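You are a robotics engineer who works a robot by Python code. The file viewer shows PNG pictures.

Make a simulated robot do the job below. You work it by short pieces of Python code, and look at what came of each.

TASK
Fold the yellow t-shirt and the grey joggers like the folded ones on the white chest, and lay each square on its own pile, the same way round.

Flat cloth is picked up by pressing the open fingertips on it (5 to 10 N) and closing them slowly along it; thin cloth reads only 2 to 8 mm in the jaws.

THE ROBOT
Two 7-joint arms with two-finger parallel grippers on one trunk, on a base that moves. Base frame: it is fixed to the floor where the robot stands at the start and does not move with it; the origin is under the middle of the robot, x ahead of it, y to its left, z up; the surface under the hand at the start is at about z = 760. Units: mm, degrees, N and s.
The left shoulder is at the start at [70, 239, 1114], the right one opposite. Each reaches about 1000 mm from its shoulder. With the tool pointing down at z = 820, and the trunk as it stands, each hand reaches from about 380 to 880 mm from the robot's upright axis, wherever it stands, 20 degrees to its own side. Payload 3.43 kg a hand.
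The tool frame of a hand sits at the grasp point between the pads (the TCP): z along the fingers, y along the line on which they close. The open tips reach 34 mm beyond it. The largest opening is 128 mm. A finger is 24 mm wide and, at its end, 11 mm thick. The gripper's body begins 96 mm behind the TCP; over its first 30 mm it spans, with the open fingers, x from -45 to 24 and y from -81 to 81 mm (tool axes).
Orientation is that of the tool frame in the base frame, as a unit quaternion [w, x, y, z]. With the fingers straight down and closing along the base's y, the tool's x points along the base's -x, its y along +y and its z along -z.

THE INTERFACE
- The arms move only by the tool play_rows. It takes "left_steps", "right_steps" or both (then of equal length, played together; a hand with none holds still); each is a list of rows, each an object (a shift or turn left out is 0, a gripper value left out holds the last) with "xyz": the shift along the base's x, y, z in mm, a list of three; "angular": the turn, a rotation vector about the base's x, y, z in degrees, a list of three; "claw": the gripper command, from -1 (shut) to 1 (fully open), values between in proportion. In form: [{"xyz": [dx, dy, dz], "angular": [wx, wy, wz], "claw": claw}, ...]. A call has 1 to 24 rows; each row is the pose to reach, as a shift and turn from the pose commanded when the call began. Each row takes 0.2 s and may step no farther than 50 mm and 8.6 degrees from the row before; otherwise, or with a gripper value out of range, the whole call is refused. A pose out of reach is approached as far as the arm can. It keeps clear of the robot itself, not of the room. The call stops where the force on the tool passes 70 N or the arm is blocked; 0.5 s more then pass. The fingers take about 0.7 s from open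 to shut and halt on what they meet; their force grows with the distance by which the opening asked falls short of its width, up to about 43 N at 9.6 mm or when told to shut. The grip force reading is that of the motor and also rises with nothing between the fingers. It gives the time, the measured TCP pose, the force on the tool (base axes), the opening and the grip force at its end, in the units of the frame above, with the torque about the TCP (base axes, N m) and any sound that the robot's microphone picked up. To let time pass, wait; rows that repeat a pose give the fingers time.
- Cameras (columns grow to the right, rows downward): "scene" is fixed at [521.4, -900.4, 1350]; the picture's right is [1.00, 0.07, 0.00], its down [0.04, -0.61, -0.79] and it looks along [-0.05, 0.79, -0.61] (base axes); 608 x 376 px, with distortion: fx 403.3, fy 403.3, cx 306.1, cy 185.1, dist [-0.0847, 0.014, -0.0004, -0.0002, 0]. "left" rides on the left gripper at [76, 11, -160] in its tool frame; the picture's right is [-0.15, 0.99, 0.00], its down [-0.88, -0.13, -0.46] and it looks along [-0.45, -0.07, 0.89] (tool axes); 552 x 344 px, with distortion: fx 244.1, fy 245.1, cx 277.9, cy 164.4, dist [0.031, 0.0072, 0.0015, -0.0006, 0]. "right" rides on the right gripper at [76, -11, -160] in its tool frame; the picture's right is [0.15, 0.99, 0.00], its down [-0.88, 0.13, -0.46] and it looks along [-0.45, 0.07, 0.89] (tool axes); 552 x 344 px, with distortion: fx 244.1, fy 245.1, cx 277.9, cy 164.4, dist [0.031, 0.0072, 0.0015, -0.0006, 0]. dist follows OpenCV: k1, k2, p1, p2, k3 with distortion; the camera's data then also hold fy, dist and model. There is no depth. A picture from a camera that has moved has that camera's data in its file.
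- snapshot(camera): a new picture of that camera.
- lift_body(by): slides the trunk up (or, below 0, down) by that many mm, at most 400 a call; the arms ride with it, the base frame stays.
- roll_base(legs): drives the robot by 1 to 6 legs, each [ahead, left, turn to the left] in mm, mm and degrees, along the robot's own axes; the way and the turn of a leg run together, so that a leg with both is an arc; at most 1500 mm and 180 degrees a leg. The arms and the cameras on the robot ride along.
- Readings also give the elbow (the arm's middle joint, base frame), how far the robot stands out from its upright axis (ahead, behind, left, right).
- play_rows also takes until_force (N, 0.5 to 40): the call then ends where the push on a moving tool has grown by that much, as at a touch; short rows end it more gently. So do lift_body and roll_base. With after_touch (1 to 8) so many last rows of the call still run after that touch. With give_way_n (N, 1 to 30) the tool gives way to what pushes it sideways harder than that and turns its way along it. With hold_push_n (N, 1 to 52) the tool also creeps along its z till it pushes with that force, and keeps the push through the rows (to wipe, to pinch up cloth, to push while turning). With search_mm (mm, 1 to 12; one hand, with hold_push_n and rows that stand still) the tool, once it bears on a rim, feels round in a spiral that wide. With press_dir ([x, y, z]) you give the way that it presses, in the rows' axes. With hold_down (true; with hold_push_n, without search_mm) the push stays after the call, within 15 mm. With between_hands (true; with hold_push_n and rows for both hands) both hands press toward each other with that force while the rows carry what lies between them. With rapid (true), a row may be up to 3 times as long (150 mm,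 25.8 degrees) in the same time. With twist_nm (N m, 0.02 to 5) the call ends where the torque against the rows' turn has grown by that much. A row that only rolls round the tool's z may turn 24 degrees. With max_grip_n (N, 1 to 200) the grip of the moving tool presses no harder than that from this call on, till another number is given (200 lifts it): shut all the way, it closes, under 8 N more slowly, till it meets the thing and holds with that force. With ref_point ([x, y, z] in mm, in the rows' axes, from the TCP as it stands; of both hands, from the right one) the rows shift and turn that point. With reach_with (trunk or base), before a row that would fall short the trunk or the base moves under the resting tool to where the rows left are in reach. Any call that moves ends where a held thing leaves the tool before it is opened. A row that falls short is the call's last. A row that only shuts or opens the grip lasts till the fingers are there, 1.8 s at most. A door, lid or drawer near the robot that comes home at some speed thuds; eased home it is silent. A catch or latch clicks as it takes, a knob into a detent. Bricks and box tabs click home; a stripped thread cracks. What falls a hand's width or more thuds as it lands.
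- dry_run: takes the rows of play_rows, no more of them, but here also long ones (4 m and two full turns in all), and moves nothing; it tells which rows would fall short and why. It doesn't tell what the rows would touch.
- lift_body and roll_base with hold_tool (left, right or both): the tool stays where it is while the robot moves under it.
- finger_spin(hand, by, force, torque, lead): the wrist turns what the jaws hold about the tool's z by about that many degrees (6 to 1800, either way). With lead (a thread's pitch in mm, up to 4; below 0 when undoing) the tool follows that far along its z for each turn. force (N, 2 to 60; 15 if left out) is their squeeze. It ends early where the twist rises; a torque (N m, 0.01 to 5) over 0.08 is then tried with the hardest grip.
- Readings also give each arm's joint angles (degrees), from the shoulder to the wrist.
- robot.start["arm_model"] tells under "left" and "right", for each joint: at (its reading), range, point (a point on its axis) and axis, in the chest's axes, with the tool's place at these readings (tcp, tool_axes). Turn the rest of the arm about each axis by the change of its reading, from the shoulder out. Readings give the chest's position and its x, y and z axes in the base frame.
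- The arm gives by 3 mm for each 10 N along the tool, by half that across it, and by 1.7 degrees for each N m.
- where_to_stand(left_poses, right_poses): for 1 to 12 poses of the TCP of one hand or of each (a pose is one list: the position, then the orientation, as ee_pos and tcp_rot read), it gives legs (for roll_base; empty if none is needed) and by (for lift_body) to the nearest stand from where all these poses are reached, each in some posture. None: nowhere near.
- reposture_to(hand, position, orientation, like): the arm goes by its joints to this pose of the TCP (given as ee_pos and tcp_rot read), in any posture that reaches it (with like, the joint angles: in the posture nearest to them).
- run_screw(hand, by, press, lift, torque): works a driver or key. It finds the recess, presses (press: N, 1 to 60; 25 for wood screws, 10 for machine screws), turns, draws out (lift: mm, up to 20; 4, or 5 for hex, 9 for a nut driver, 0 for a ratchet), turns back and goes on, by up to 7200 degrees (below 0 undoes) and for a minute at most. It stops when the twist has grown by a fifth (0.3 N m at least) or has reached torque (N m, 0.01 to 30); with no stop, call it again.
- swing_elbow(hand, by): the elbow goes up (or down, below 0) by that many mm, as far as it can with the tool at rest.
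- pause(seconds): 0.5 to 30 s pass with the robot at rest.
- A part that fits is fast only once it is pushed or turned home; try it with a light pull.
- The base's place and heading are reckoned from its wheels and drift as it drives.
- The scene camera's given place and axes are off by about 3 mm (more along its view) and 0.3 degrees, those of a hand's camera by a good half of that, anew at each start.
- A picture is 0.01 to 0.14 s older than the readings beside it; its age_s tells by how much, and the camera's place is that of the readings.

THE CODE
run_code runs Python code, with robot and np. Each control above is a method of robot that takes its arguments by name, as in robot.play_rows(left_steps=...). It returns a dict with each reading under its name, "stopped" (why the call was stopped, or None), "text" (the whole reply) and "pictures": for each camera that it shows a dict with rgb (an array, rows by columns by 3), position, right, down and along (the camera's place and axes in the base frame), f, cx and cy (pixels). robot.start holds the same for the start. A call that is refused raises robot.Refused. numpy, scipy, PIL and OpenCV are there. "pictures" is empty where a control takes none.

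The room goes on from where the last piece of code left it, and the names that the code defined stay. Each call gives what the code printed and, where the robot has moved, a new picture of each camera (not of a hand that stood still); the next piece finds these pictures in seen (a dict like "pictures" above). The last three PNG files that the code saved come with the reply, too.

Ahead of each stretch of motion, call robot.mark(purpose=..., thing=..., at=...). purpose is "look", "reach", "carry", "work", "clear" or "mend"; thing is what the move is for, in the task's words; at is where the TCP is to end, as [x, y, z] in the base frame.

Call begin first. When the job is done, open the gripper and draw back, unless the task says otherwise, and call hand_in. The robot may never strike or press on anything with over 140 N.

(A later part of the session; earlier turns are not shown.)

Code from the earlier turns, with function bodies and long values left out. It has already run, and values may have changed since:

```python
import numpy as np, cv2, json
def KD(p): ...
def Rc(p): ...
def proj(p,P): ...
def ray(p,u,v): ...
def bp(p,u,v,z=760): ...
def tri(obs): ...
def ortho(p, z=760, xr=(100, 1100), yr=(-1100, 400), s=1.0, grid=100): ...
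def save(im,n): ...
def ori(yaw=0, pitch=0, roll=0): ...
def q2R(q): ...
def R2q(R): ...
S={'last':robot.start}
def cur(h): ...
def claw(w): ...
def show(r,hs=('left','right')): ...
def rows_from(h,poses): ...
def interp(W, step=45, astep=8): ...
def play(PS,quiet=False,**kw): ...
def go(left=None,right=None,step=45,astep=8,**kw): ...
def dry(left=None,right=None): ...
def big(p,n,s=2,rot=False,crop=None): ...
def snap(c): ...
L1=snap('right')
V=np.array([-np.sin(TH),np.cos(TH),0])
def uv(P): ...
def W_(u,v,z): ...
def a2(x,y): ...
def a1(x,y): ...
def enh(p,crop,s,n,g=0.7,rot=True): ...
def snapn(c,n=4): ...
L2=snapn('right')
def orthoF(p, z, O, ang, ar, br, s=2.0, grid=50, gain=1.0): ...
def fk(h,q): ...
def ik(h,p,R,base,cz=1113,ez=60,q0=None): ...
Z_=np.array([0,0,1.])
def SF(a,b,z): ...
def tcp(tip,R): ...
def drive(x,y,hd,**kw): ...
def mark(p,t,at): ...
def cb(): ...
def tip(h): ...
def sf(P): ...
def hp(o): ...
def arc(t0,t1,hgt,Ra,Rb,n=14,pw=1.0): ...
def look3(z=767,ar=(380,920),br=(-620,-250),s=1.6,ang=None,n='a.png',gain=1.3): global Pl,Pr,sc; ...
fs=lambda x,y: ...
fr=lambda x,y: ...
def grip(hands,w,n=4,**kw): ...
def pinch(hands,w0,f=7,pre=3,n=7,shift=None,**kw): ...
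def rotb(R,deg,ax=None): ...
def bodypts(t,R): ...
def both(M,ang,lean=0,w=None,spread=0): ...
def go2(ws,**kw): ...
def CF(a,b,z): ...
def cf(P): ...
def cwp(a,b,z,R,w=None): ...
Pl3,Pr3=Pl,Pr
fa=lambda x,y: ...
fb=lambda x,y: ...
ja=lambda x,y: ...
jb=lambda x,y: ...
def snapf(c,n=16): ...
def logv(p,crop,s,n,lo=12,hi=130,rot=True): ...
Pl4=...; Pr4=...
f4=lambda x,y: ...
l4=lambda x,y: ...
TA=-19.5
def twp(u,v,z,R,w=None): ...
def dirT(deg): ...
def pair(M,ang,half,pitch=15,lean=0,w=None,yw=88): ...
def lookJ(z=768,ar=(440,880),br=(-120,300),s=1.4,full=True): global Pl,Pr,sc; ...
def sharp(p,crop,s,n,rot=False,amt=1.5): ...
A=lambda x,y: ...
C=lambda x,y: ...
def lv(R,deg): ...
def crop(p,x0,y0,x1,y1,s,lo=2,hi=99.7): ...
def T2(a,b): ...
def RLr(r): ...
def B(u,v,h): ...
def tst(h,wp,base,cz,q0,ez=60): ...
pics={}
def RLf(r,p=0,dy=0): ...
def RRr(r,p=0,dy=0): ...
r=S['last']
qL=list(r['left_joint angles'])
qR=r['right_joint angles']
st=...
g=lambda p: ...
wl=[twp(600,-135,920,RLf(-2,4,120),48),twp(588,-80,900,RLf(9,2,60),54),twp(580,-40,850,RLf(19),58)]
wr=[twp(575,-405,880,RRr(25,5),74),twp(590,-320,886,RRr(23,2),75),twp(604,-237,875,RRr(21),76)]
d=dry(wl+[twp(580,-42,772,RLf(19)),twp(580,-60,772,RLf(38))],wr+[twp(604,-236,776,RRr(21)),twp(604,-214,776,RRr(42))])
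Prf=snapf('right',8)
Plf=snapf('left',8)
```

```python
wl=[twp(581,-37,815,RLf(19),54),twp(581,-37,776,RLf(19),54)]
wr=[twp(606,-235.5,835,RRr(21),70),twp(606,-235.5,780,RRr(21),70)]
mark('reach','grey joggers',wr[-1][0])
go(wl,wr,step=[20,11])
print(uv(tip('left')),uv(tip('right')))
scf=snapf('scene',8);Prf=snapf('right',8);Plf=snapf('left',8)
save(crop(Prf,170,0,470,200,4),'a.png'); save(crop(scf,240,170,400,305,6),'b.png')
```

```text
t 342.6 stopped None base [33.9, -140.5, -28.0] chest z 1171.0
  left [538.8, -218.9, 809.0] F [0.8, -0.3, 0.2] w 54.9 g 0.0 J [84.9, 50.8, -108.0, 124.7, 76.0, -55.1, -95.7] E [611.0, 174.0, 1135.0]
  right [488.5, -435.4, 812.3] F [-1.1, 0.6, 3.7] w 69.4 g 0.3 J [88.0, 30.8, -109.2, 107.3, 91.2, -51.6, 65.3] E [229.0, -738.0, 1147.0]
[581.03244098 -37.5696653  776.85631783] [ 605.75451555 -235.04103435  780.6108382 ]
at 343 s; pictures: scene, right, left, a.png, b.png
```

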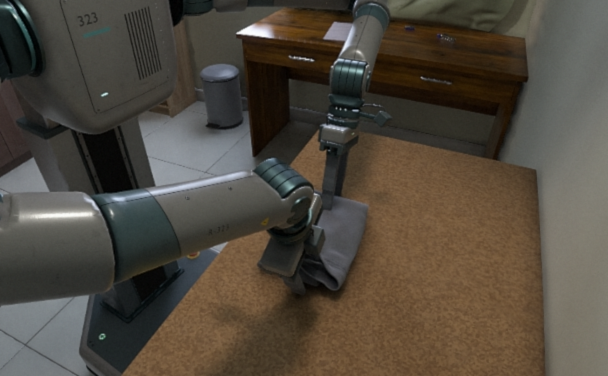

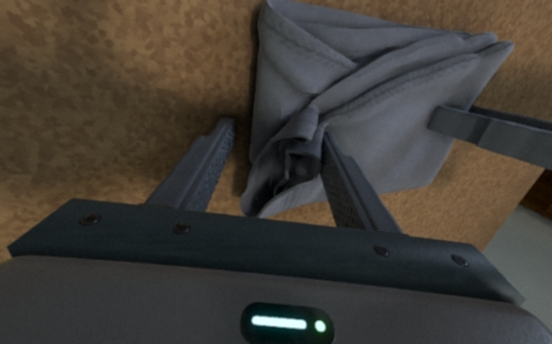

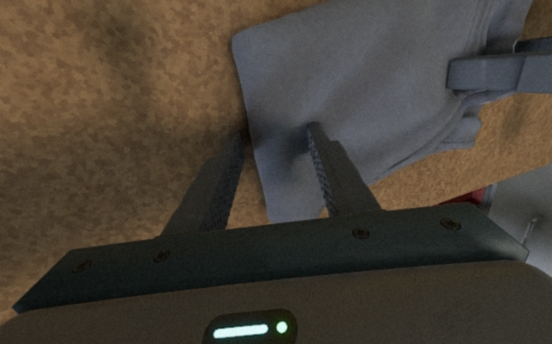

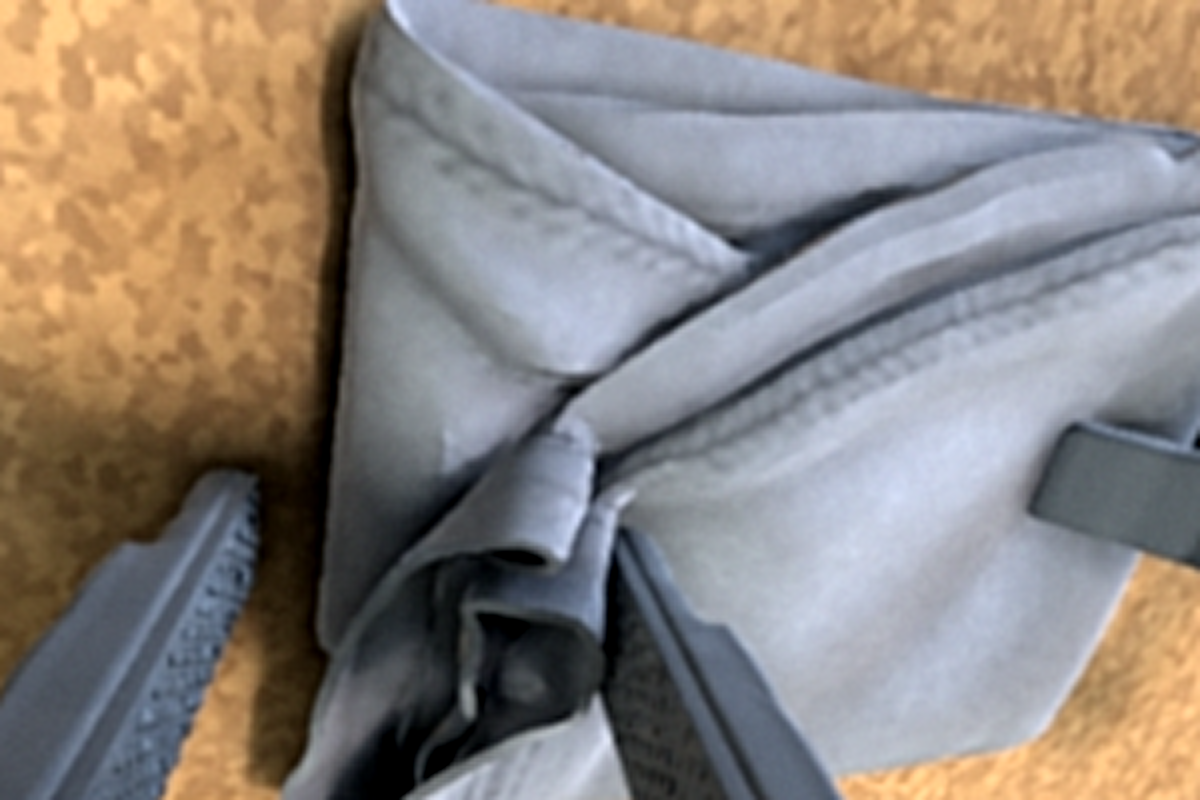

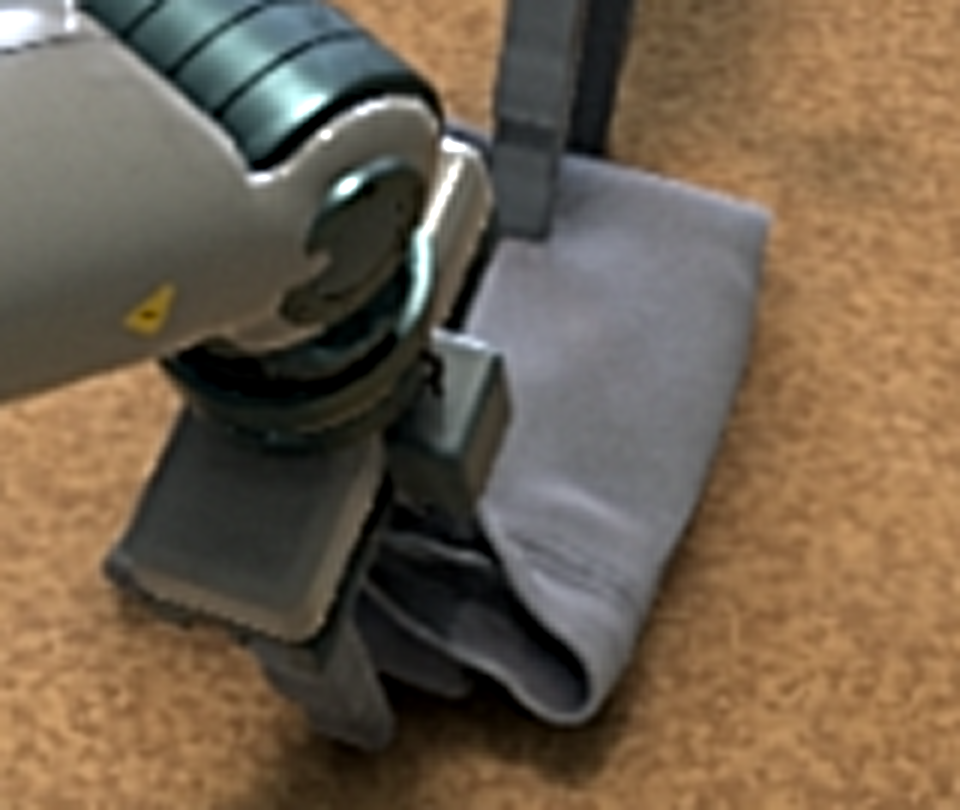

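```python
def scoop(h,Rf,sg,w0,ws,rolls,wmin):
    # sg: +1 if the outer finger is on the +v side
    t0=tip(h); r0=rolls[0]
    inner=t0+(w0/2)*(-sg*V*np.cos(np.radians(r0))+Z_*np.sin(np.radians(r0)))
    out=[]
    for w,ro in zip(ws,rolls[1:]):
        we=max(w,wmin); c=inner-(we/2)*(-sg*V*np.cos(np.radians(ro))+Z_*np.sin(np.radians(ro)))
        out.append((tcp(c,Rf(ro)),Rf(ro),claw(w) if w>0 else -1.0))
    return out
PR=scoop('right',RRr,-1,70,[70,70,70,63,56,49,42,35,28,20,10,0],[21,22,23,23,26,30,35,41,44,44,44,44,44],26)
PL=scoop('left',RLf,1,54,[54,54,54,49,44,39,34,29,24,17,8,0],[19,19,19,19,21,24,27,31,37,40,40,40,40],19)
print([np.round(uv(p)) for p,_,_ in PR][-1],[np.round(uv(p)) for p,_,_ in PL][-1])
d=dry(PL,PR)
if 'every row' in d['text']:
    mark('reach','grey joggers',PR[-1][0])
    r=play({'left':PL,'right':PR},hold_push_n=5,press_dir=[0,0,-1])
print(uv(tip('left')),uv(tip('right')))
scf=snapf('scene',8);Prf=snapf('right',8);Plf=snapf('left',8)
save(crop(Prf,170,0,470,200,4),'a.png'); save(crop(Plf,170,0,520,220,3.4),'b.png')
```

```text
[ 606. -235.  809.] [581. -34. 806.]
every row is in reach
t 345.4 stopped None base [33.8, -140.5, -28.0] chest z 1171.0
  left [536.7, -224.2, 804.1] F [1.9, 2.4, 4.9] w 13.4 g 42.4 J [76.0, 59.5, -104.7, 121.7, 86.2, -33.7, -116.2] E [579.0, 237.0, 1104.0]
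  right [492.2, -425.0, 810.5] F [-2.6, -0.6, 5.7] w 21.0 g 42.2 J [75.3, 38.8, -98.9, 104.2, 105.6, -40.7, 42.0] E [168.0, -763.0, 1076.0]
[580.72908047 -54.03712945 778.05137244] [ 605.94145032 -212.97685303  785.78257506]
at 351 s; pictures: scene, right, left, a.png, b.png
```

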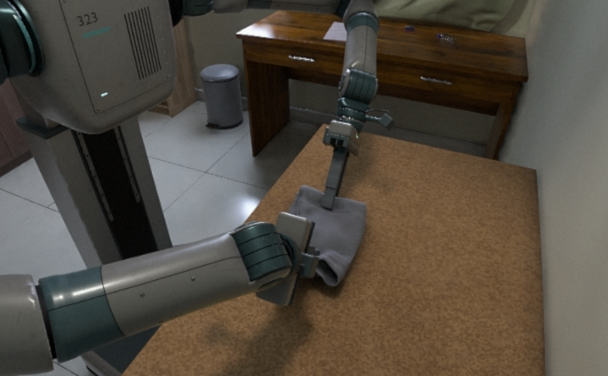

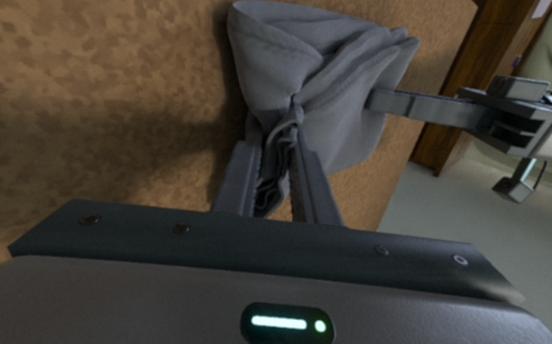

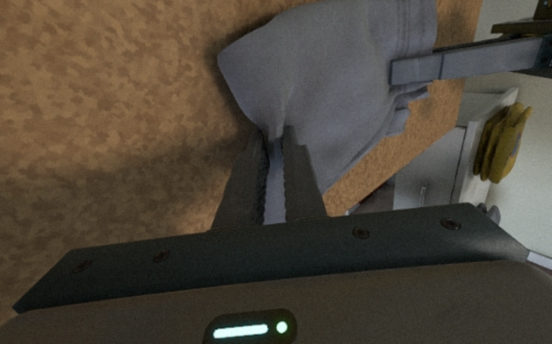

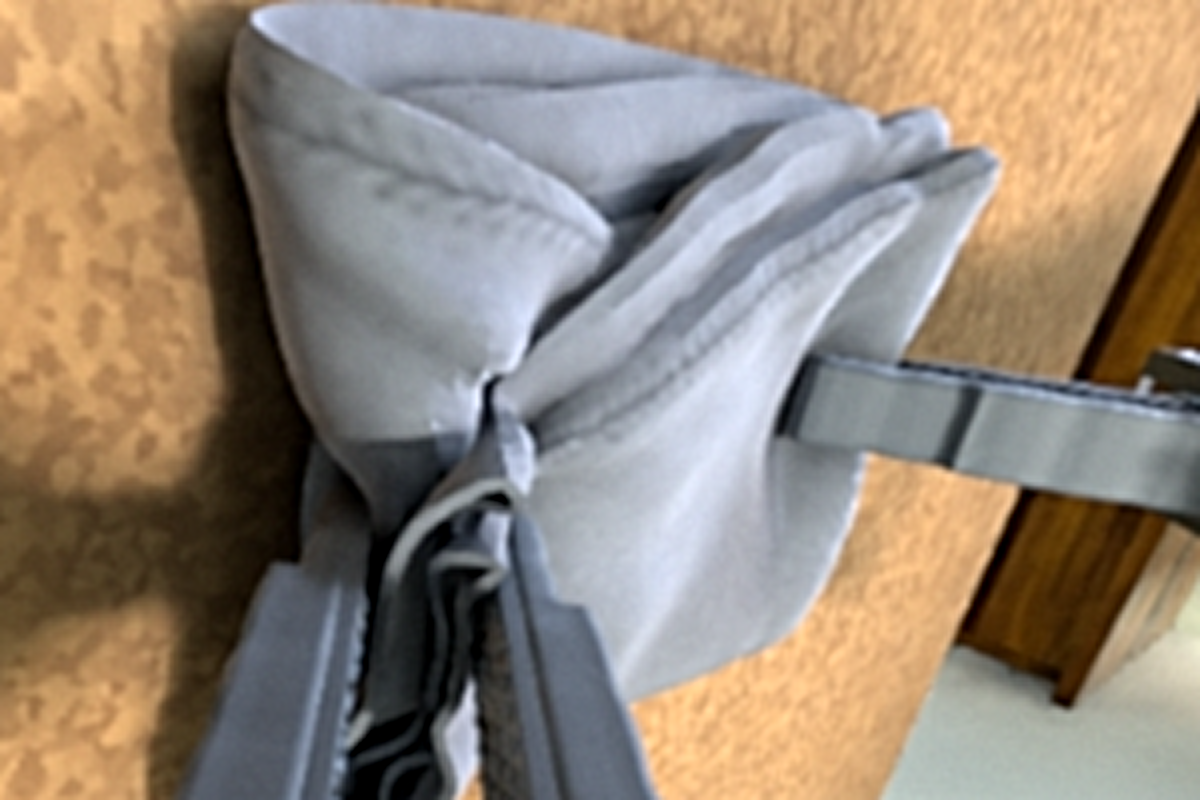

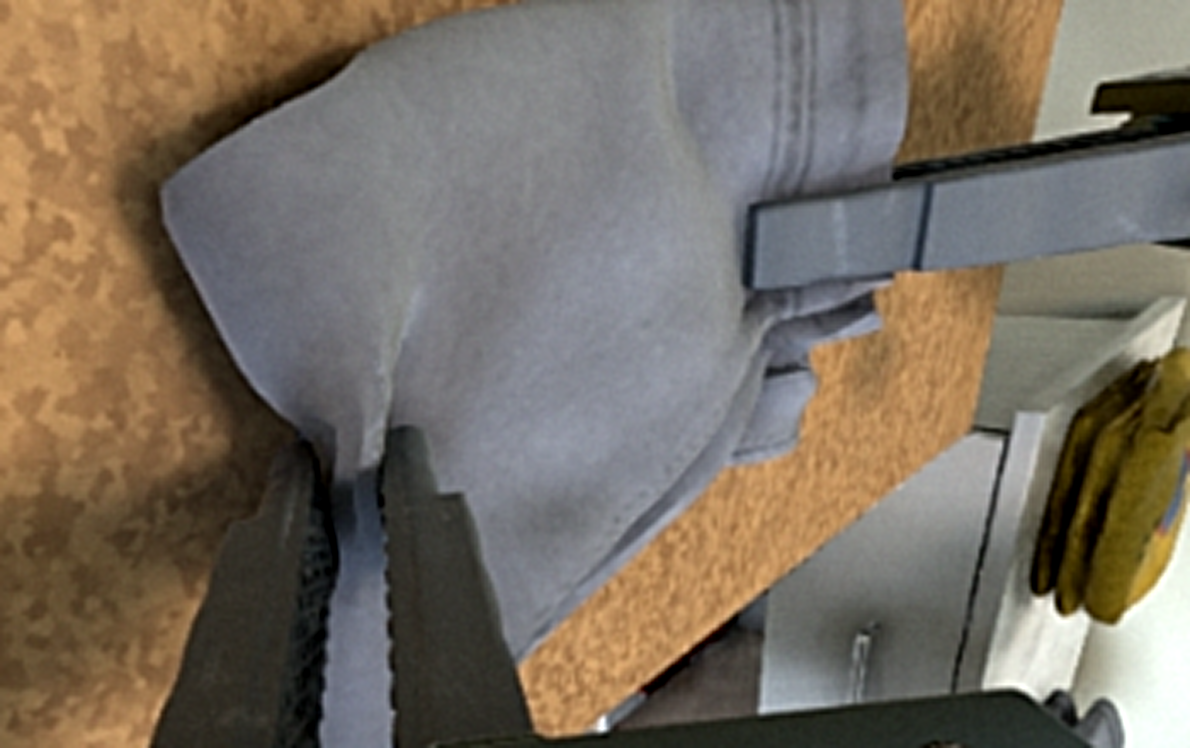

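```python
def hold(u,v,z,ang,rl,rr,sp=0,dz=6,w=(None,None)):
    c,s=np.cos(np.radians(ang)),np.sin(np.radians(ang)); o=np.array([-12.6,79.5+sp]); o=np.array([c*o[0]-s*o[1],s*o[0]+c*o[1]])
    return [twp(u+o[0],v+o[1],z-dz/2,RLf(rl,0,ang),w[0]),twp(u-o[0],v-o[1],z+dz/2,RRr(rr,0,ang),w[1])]
ws=[hold(593.3,-133.5,800,0,40,44),hold(591,-140,870,3,40,42,1)]
ws2=[hold(583,-190,920,18,39,36,1),hold(567,-260,938,40,38,26,1),hold(544,-333,940,62,37,16,1)]
d=dry([w[0] for w in ws+ws2],[w[1] for w in ws+ws2])
if 'every row' in d['text']:
    mark('carry','grey joggers',hold(-115,-900,845,0,37,14)[1][0])
    go2(ws,step=[8,18])
scf=snapf('scene',8);Prf=snapf('right',8);Plf=snapf('left',8)
save(crop(Prf,170,0,470,200,4),'a.png'); save(crop(Plf,170,0,520,220,3.4),'b.png'); save(crop(scf,240,150,400,305,6),'c.png')
```

```text
left hand would fall short: row 4, 5 (row 4: joint 4 at its end (1 is at the shoulder); short by 93.0 mm and 20.0 degrees; another posture of the arm reaches the last pose; with reach_with the robot looks for a place from which the rows are in reach)
at 351 s; pictures: scene, a.png, b.png, c.png
```

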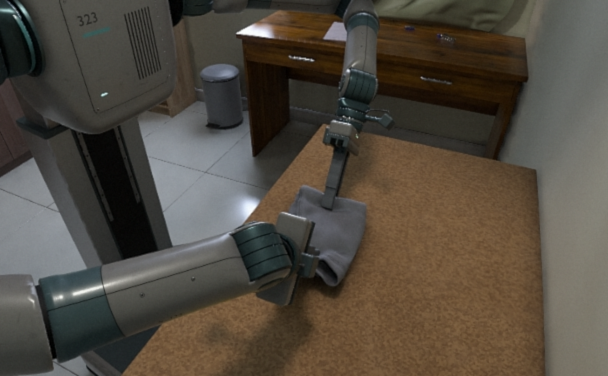

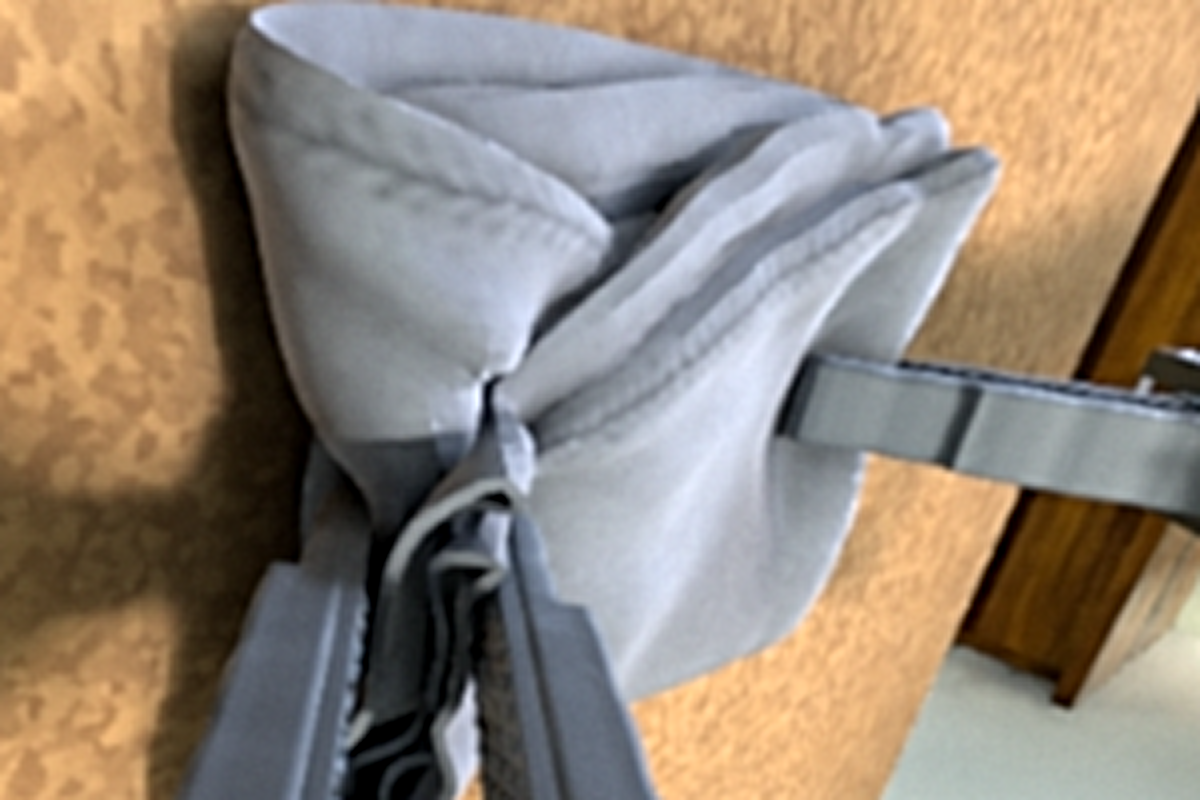

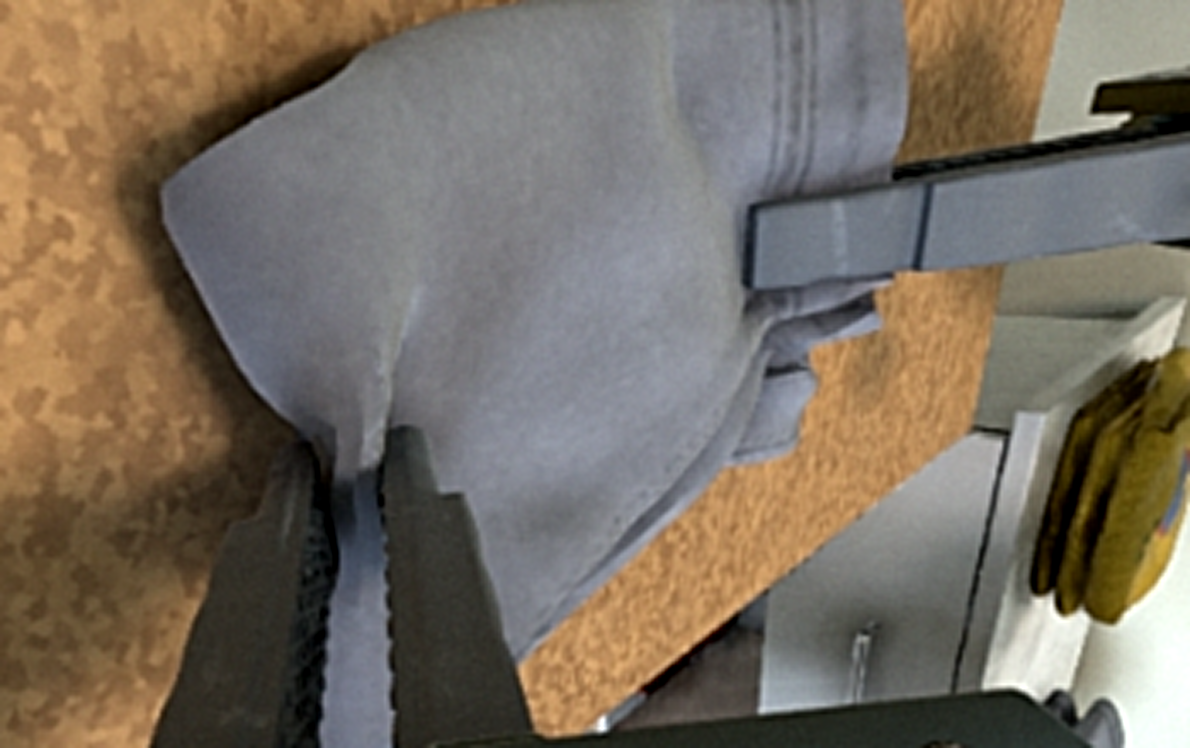

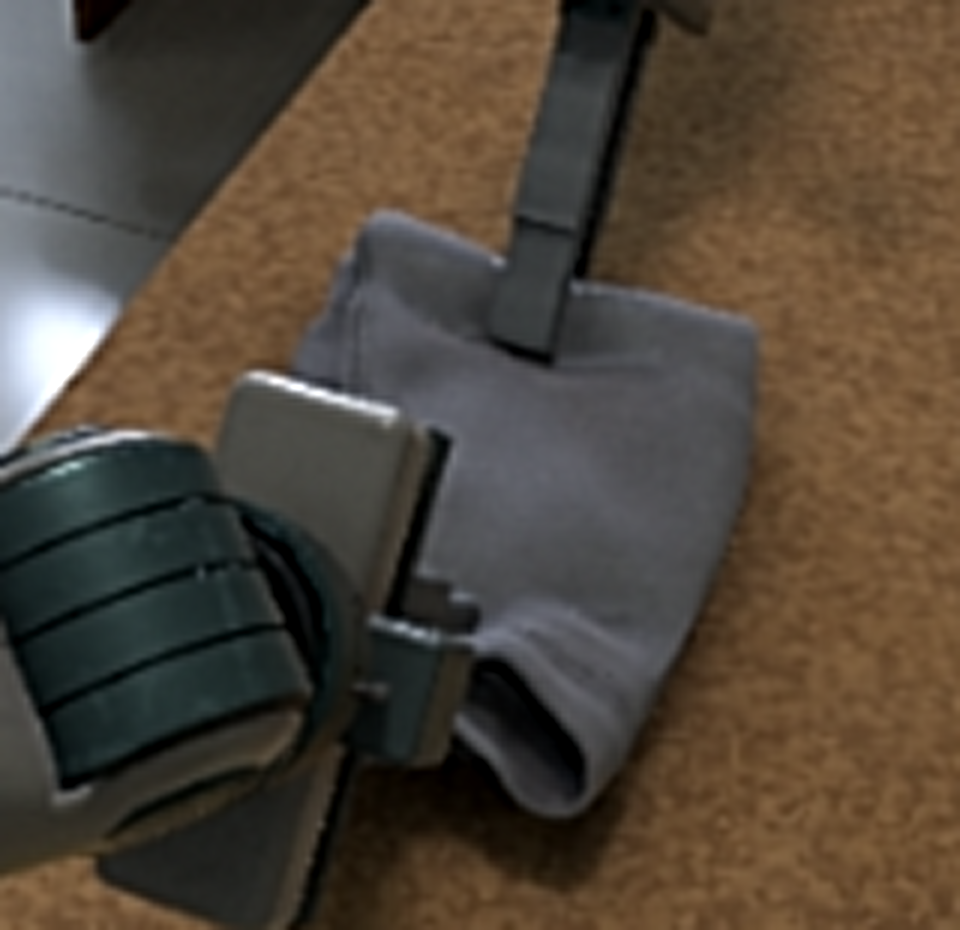

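```python
for ws2 in ([hold(596,-220,920,14,35,37,1),hold(596,-295,938,36,30,27,1),hold(579,-352,940,62,28,14,1)],
            [hold(596,-220,920,14,32,37,1),hold(585,-295,938,36,24,27,1),hold(555,-345,940,62,20,14,1)],
            [hold(596,-220,920,12,35,37,1),hold(590,-300,938,30,31,27,1),hold(565,-365,940,52,28,14,1)]):
    d=dry([w[0] for w in ws+ws2],[w[1] for w in ws+ws2])
```

```text
every row is in reach
every row is in reach
every row is in reach
at 351 s; pictures: scene
```

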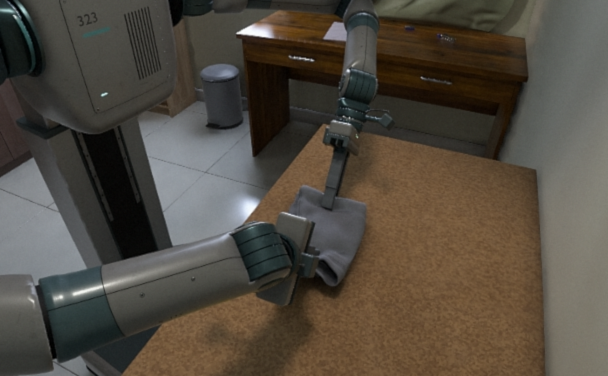

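```python
mark('carry','grey joggers',hold(-115,-900,845,0,37,14)[1][0])
go2(ws,step=[8,18])
scf=snapf('scene',8);Prf=snapf('right',8);Plf=snapf('left',8)
save(crop(Prf,170,0,470,200,4),'a.png'); save(crop(Plf,170,0,520,220,3.4),'b.png'); save(crop(scf,240,130,400,285,6),'c.png')
```

```text
every row is in reach
t 352.8 stopped None base [33.9, -140.5, -28.0] chest z 1171.4
  left [527.4, -228.9, 890.9] F [1.2, -0.8, -1.6] w 13.4 g 41.6 J [83.2, 62.1, -99.9, 130.0, 86.1, -40.5, -104.0] E [576.0, 250.1, 1139.0]
  right [493.9, -431.1, 896.9] F [-1.4, 1.8, 0.3] w 20.7 g 41.1 J [82.9, 40.0, -95.6, 107.1, 111.3, -48.6, 43.5] E [169.0, -771.0, 1126.0]
at 353 s; pictures: scene, right, left, a.png, b.png, c.png
```

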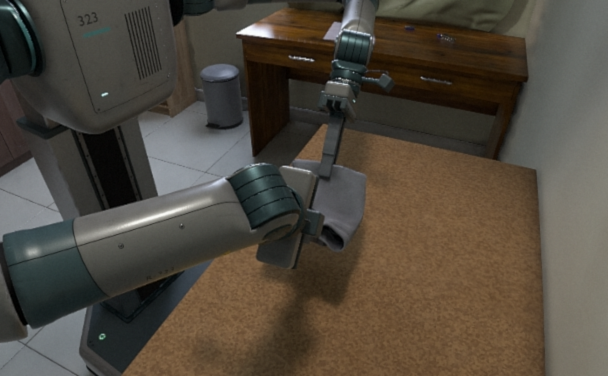

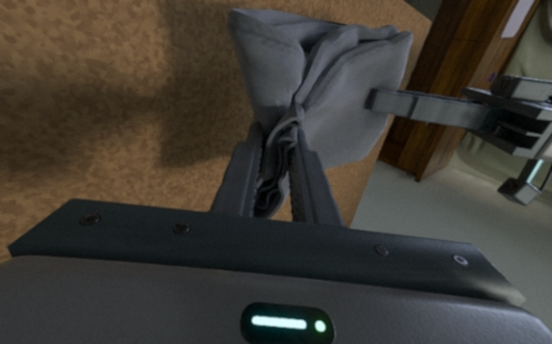

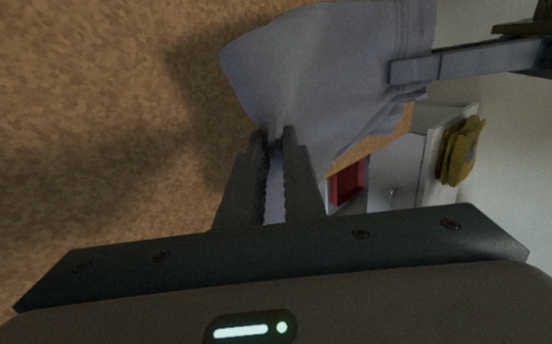

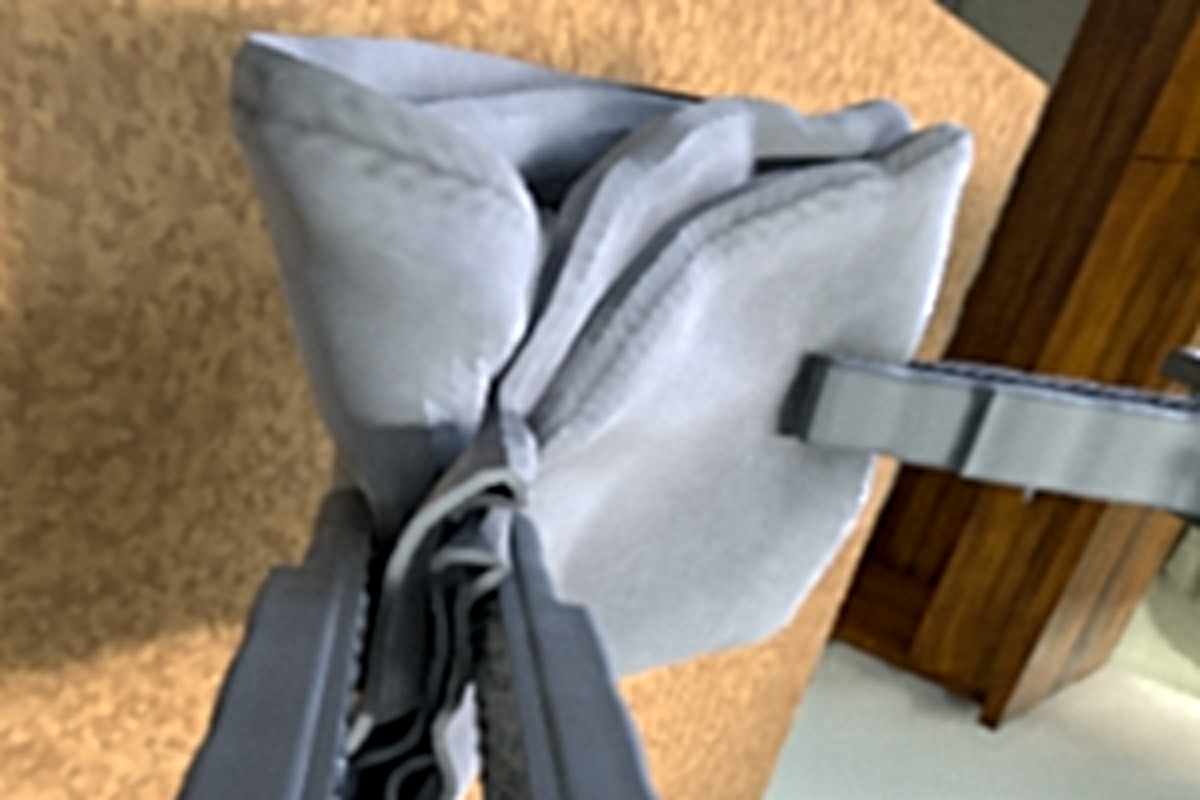

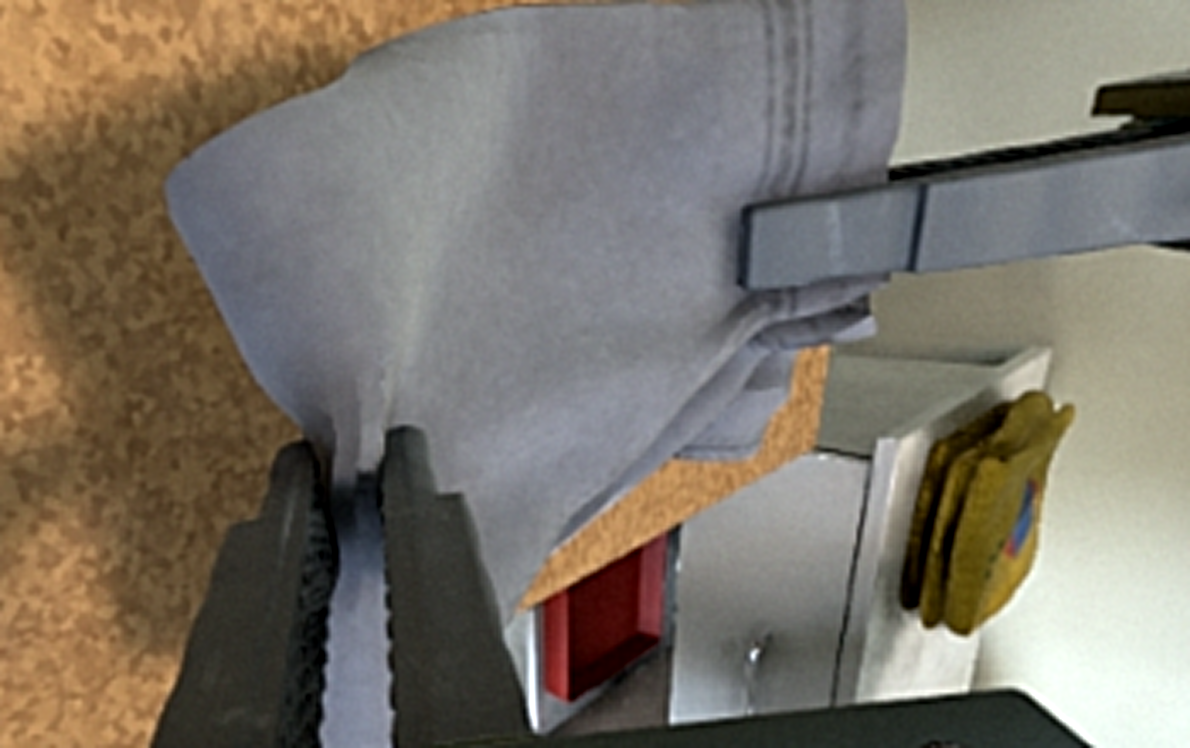

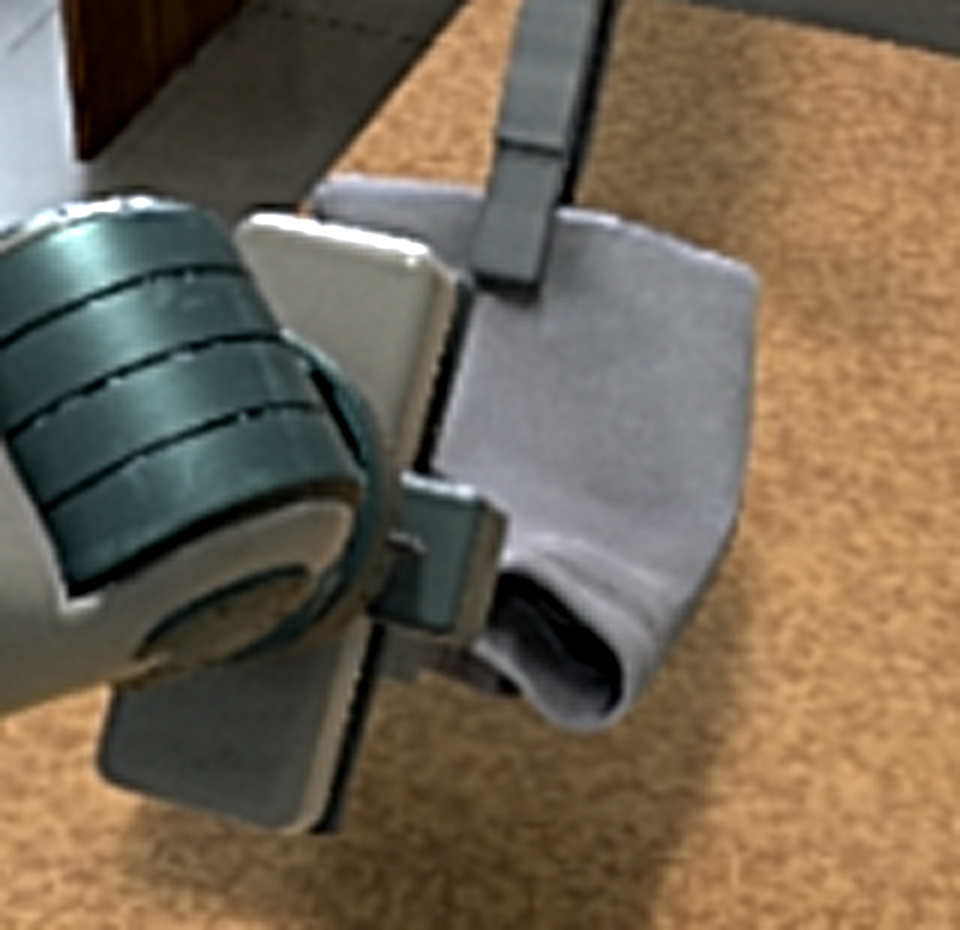

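```python
ws2=[hold(596,-220,920,14,35,37,2),hold(596,-295,938,36,30,27,3),hold(579,-352,940,62,28,15,4)]
r=go2(ws2,step=26,astep=6)
# swept paths of the coming drive
b0=np.array([77,-125.]); b1=np.array([-150,-340.]); th=np.radians(-62)
Rm=lambda a:np.array([[np.cos(a),-np.sin(a)],[np.sin(a),np.cos(a)]])
C=np.linalg.solve(np.eye(2)-Rm(th),b1-Rm(th)@b0)
p,R=cur('right')
for n,P in (('rtip',tip('right')),('rwrist',p-236*R.apply([0,0,1])),('relbow',S['last']['right_elbow']),('lelbow',S['last']['left_elbow']),('base',W_(77,-125,0))):
    q=uv(np.array(P,float)); print(n,round(q[2]),[np.round(C+Rm(th*t)@(q[:2]-C)).astype(int).tolist() for t in np.linspace(0,1,7)])
print({k:v for k,v in S['last'].items() if 'stand' in k or 'out' in k})
```

```text
every row is in reach
t 356.3 stopped None base [33.9, -140.5, -28.0] chest z 1170.8
  left [351.4, -461.7, 966.9] F [0.0, -2.2, -0.5] w 12.9 g 40.6 J [91.9, -1.5, -90.4, 125.4, 64.1, -97.0, 15.8] E [562.0, -204.0, 1185.0]
  right [498.7, -584.5, 975.2] F [-2.0, 2.1, -1.6] w 19.9 g 37.9 J [95.8, 32.6, -94.0, 86.6, 109.2, -93.5, -16.7] E [218.0, -744.0, 1207.0]
rtip 942 [[657, -380], [583, -531], [482, -667], [359, -782], [218, -873], [62, -937], [-103, -972]]
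rwrist 1203 [[720, -413], [638, -575], [529, -720], [396, -842], [242, -939], [74, -1006], [-103, -1043]]
relbow 1207 [[454, -629], [338, -739], [204, -827], [57, -890], [-99, -925], [-259, -931], [-418, -909]]
lelbow 1185 [[598, -5], [592, -151], [559, -294], [502, -429], [421, -552], [320, -657], [201, -743]]
base 0 [[77, -125], [58, -176], [29, -223], [-7, -264], [-50, -298], [-98, -323], [-150, -340]]
{"left joints allow a turn about the tool's z of": [200.0, -160.0], "right joints allow a turn about the tool's z of": [210.0, -150.0], 'stands out': [740.0, 300.0, 300.0, 520.0]}
at 356 s; pictures: scene, right, left
```

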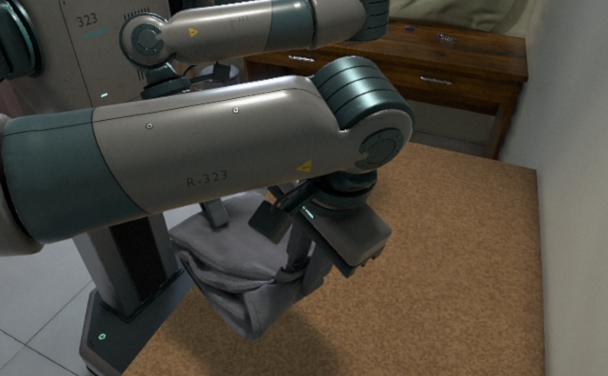

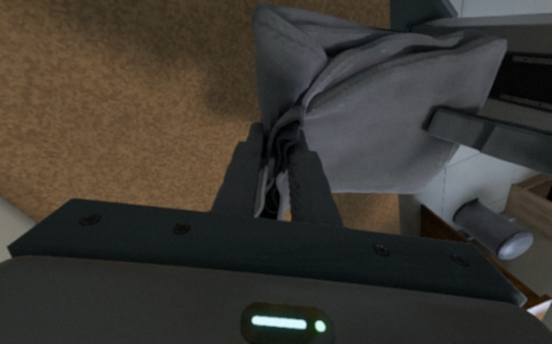

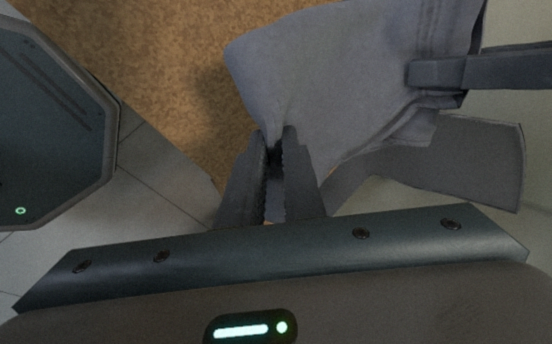

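```python
scf=snapf('scene',8);Prf=snapf('right',8);Plf=snapf('left',8)
X,e=tri([(scf,247,338),(Prf,257,7)]); print(np.round(uv(X)),e)
X,e=tri([(scf,170,233),(Prf,506,42)]); print(np.round(uv(X)),e)
save(crop(scf,160,170,340,350,5.5),'a.png'); save(crop(Prf,230,0,530,220,4),'b.png')
```

```text
[ 639. -476.  949.] [3.2119037257970993, 3.211903725797079]
[ 466. -389.  962.] [2.01605743011358, 2.0160574301135292]
at 360 s; pictures: a.png, b.png
```

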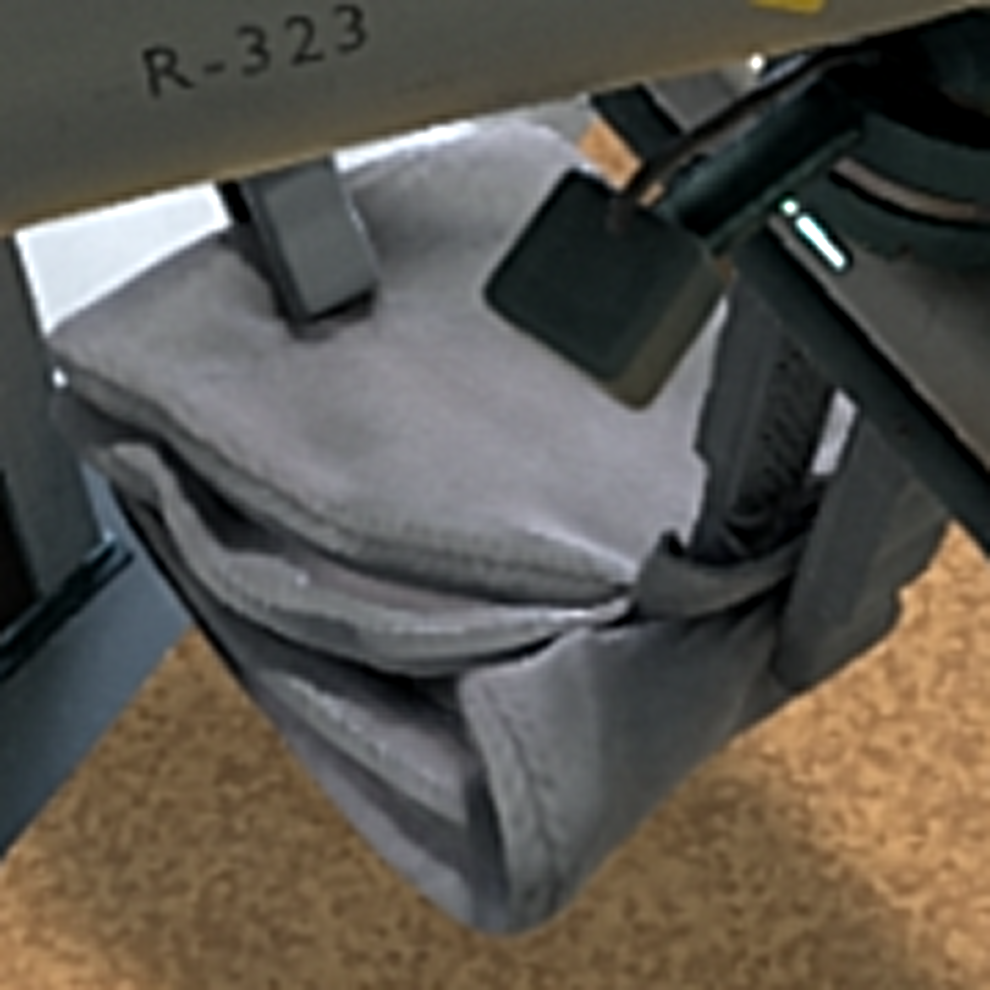

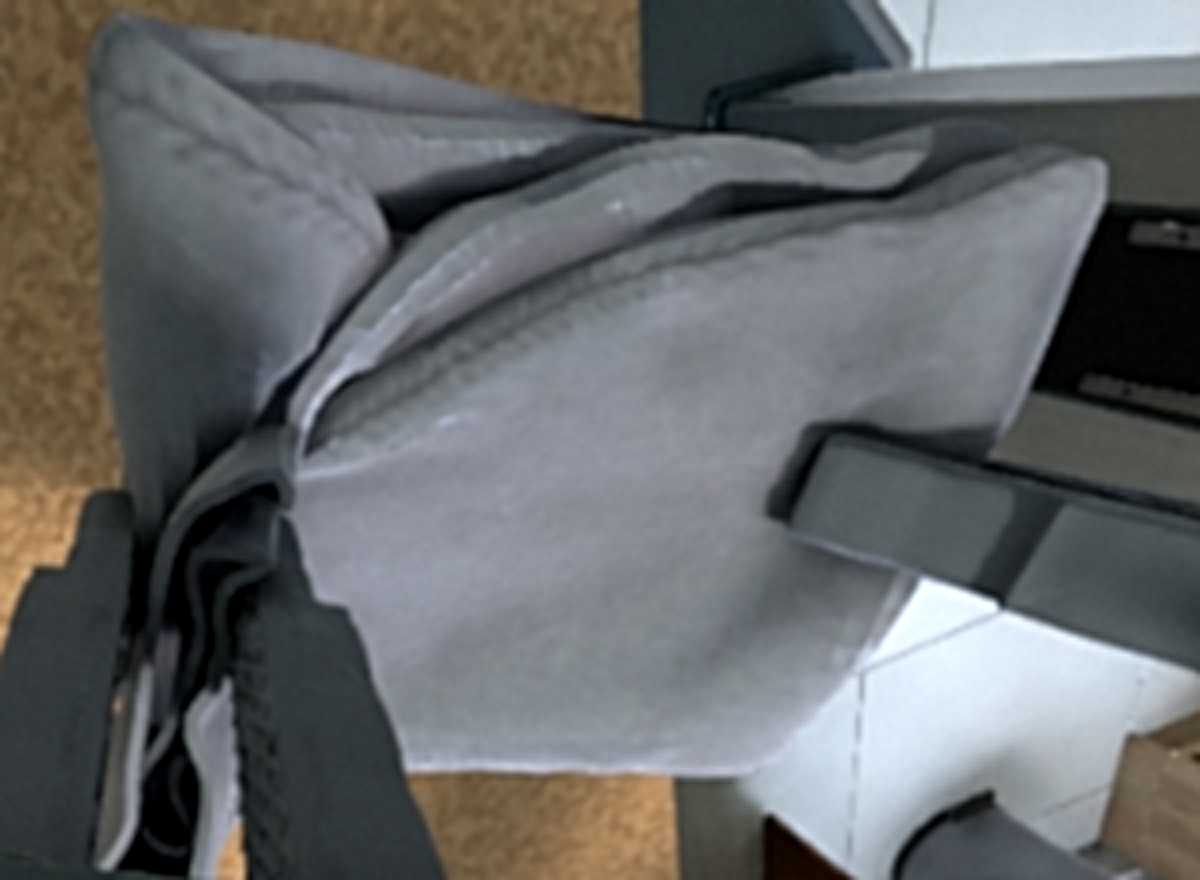

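```python
drive(*B(-150,-340,-90))
print(uv(tip('left')),uv(tip('right')))
Prf=snapf('right',6);Plf=snapf('left',6)
save(np.hstack([orthoF(p,760,(0,0),TA,(-330,100),(-1200,-680),1.5,gain=1.4) for p in (Plf,Prf)]),'a.png')
save(np.hstack([orthoF(p,815,(0,0),TA,(-260,40),(-1090,-710),2,gain=1.5) for p in (Plf,Prf)]),'b.png')
print(uv(Plf['position']),uv(Prf['position']))
```

```text
t 363.4 stopped None base [-265.4, -267.5, -92.4] chest z 1170.8
  left [-413.4, -698.5, 966.3] F [-2.2, -0.9, -0.3] w 12.9 g 41.2 J [91.7, -1.5, -90.4, 125.4, 63.9, -97.2, 16.7] E [-89.0, -777.0, 1184.0]
  right [-460.9, -884.7, 975.3] F [0.9, 2.9, -1.8] w 19.9 g 37.4 J [95.8, 32.7, -93.9, 86.7, 109.0, -93.5, -17.9] E [-725.0, -700.0, 1207.0]
[-157.08408698 -812.40872089  936.29344367] [-138.67921866 -979.04955362  942.45035433]
[ -76.8475471  -732.04101969 1111.8       ] [ -216.03367469 -1038.79739189  1125.3       ]
at 366 s; pictures: scene, right, left, a.png, b.png
```

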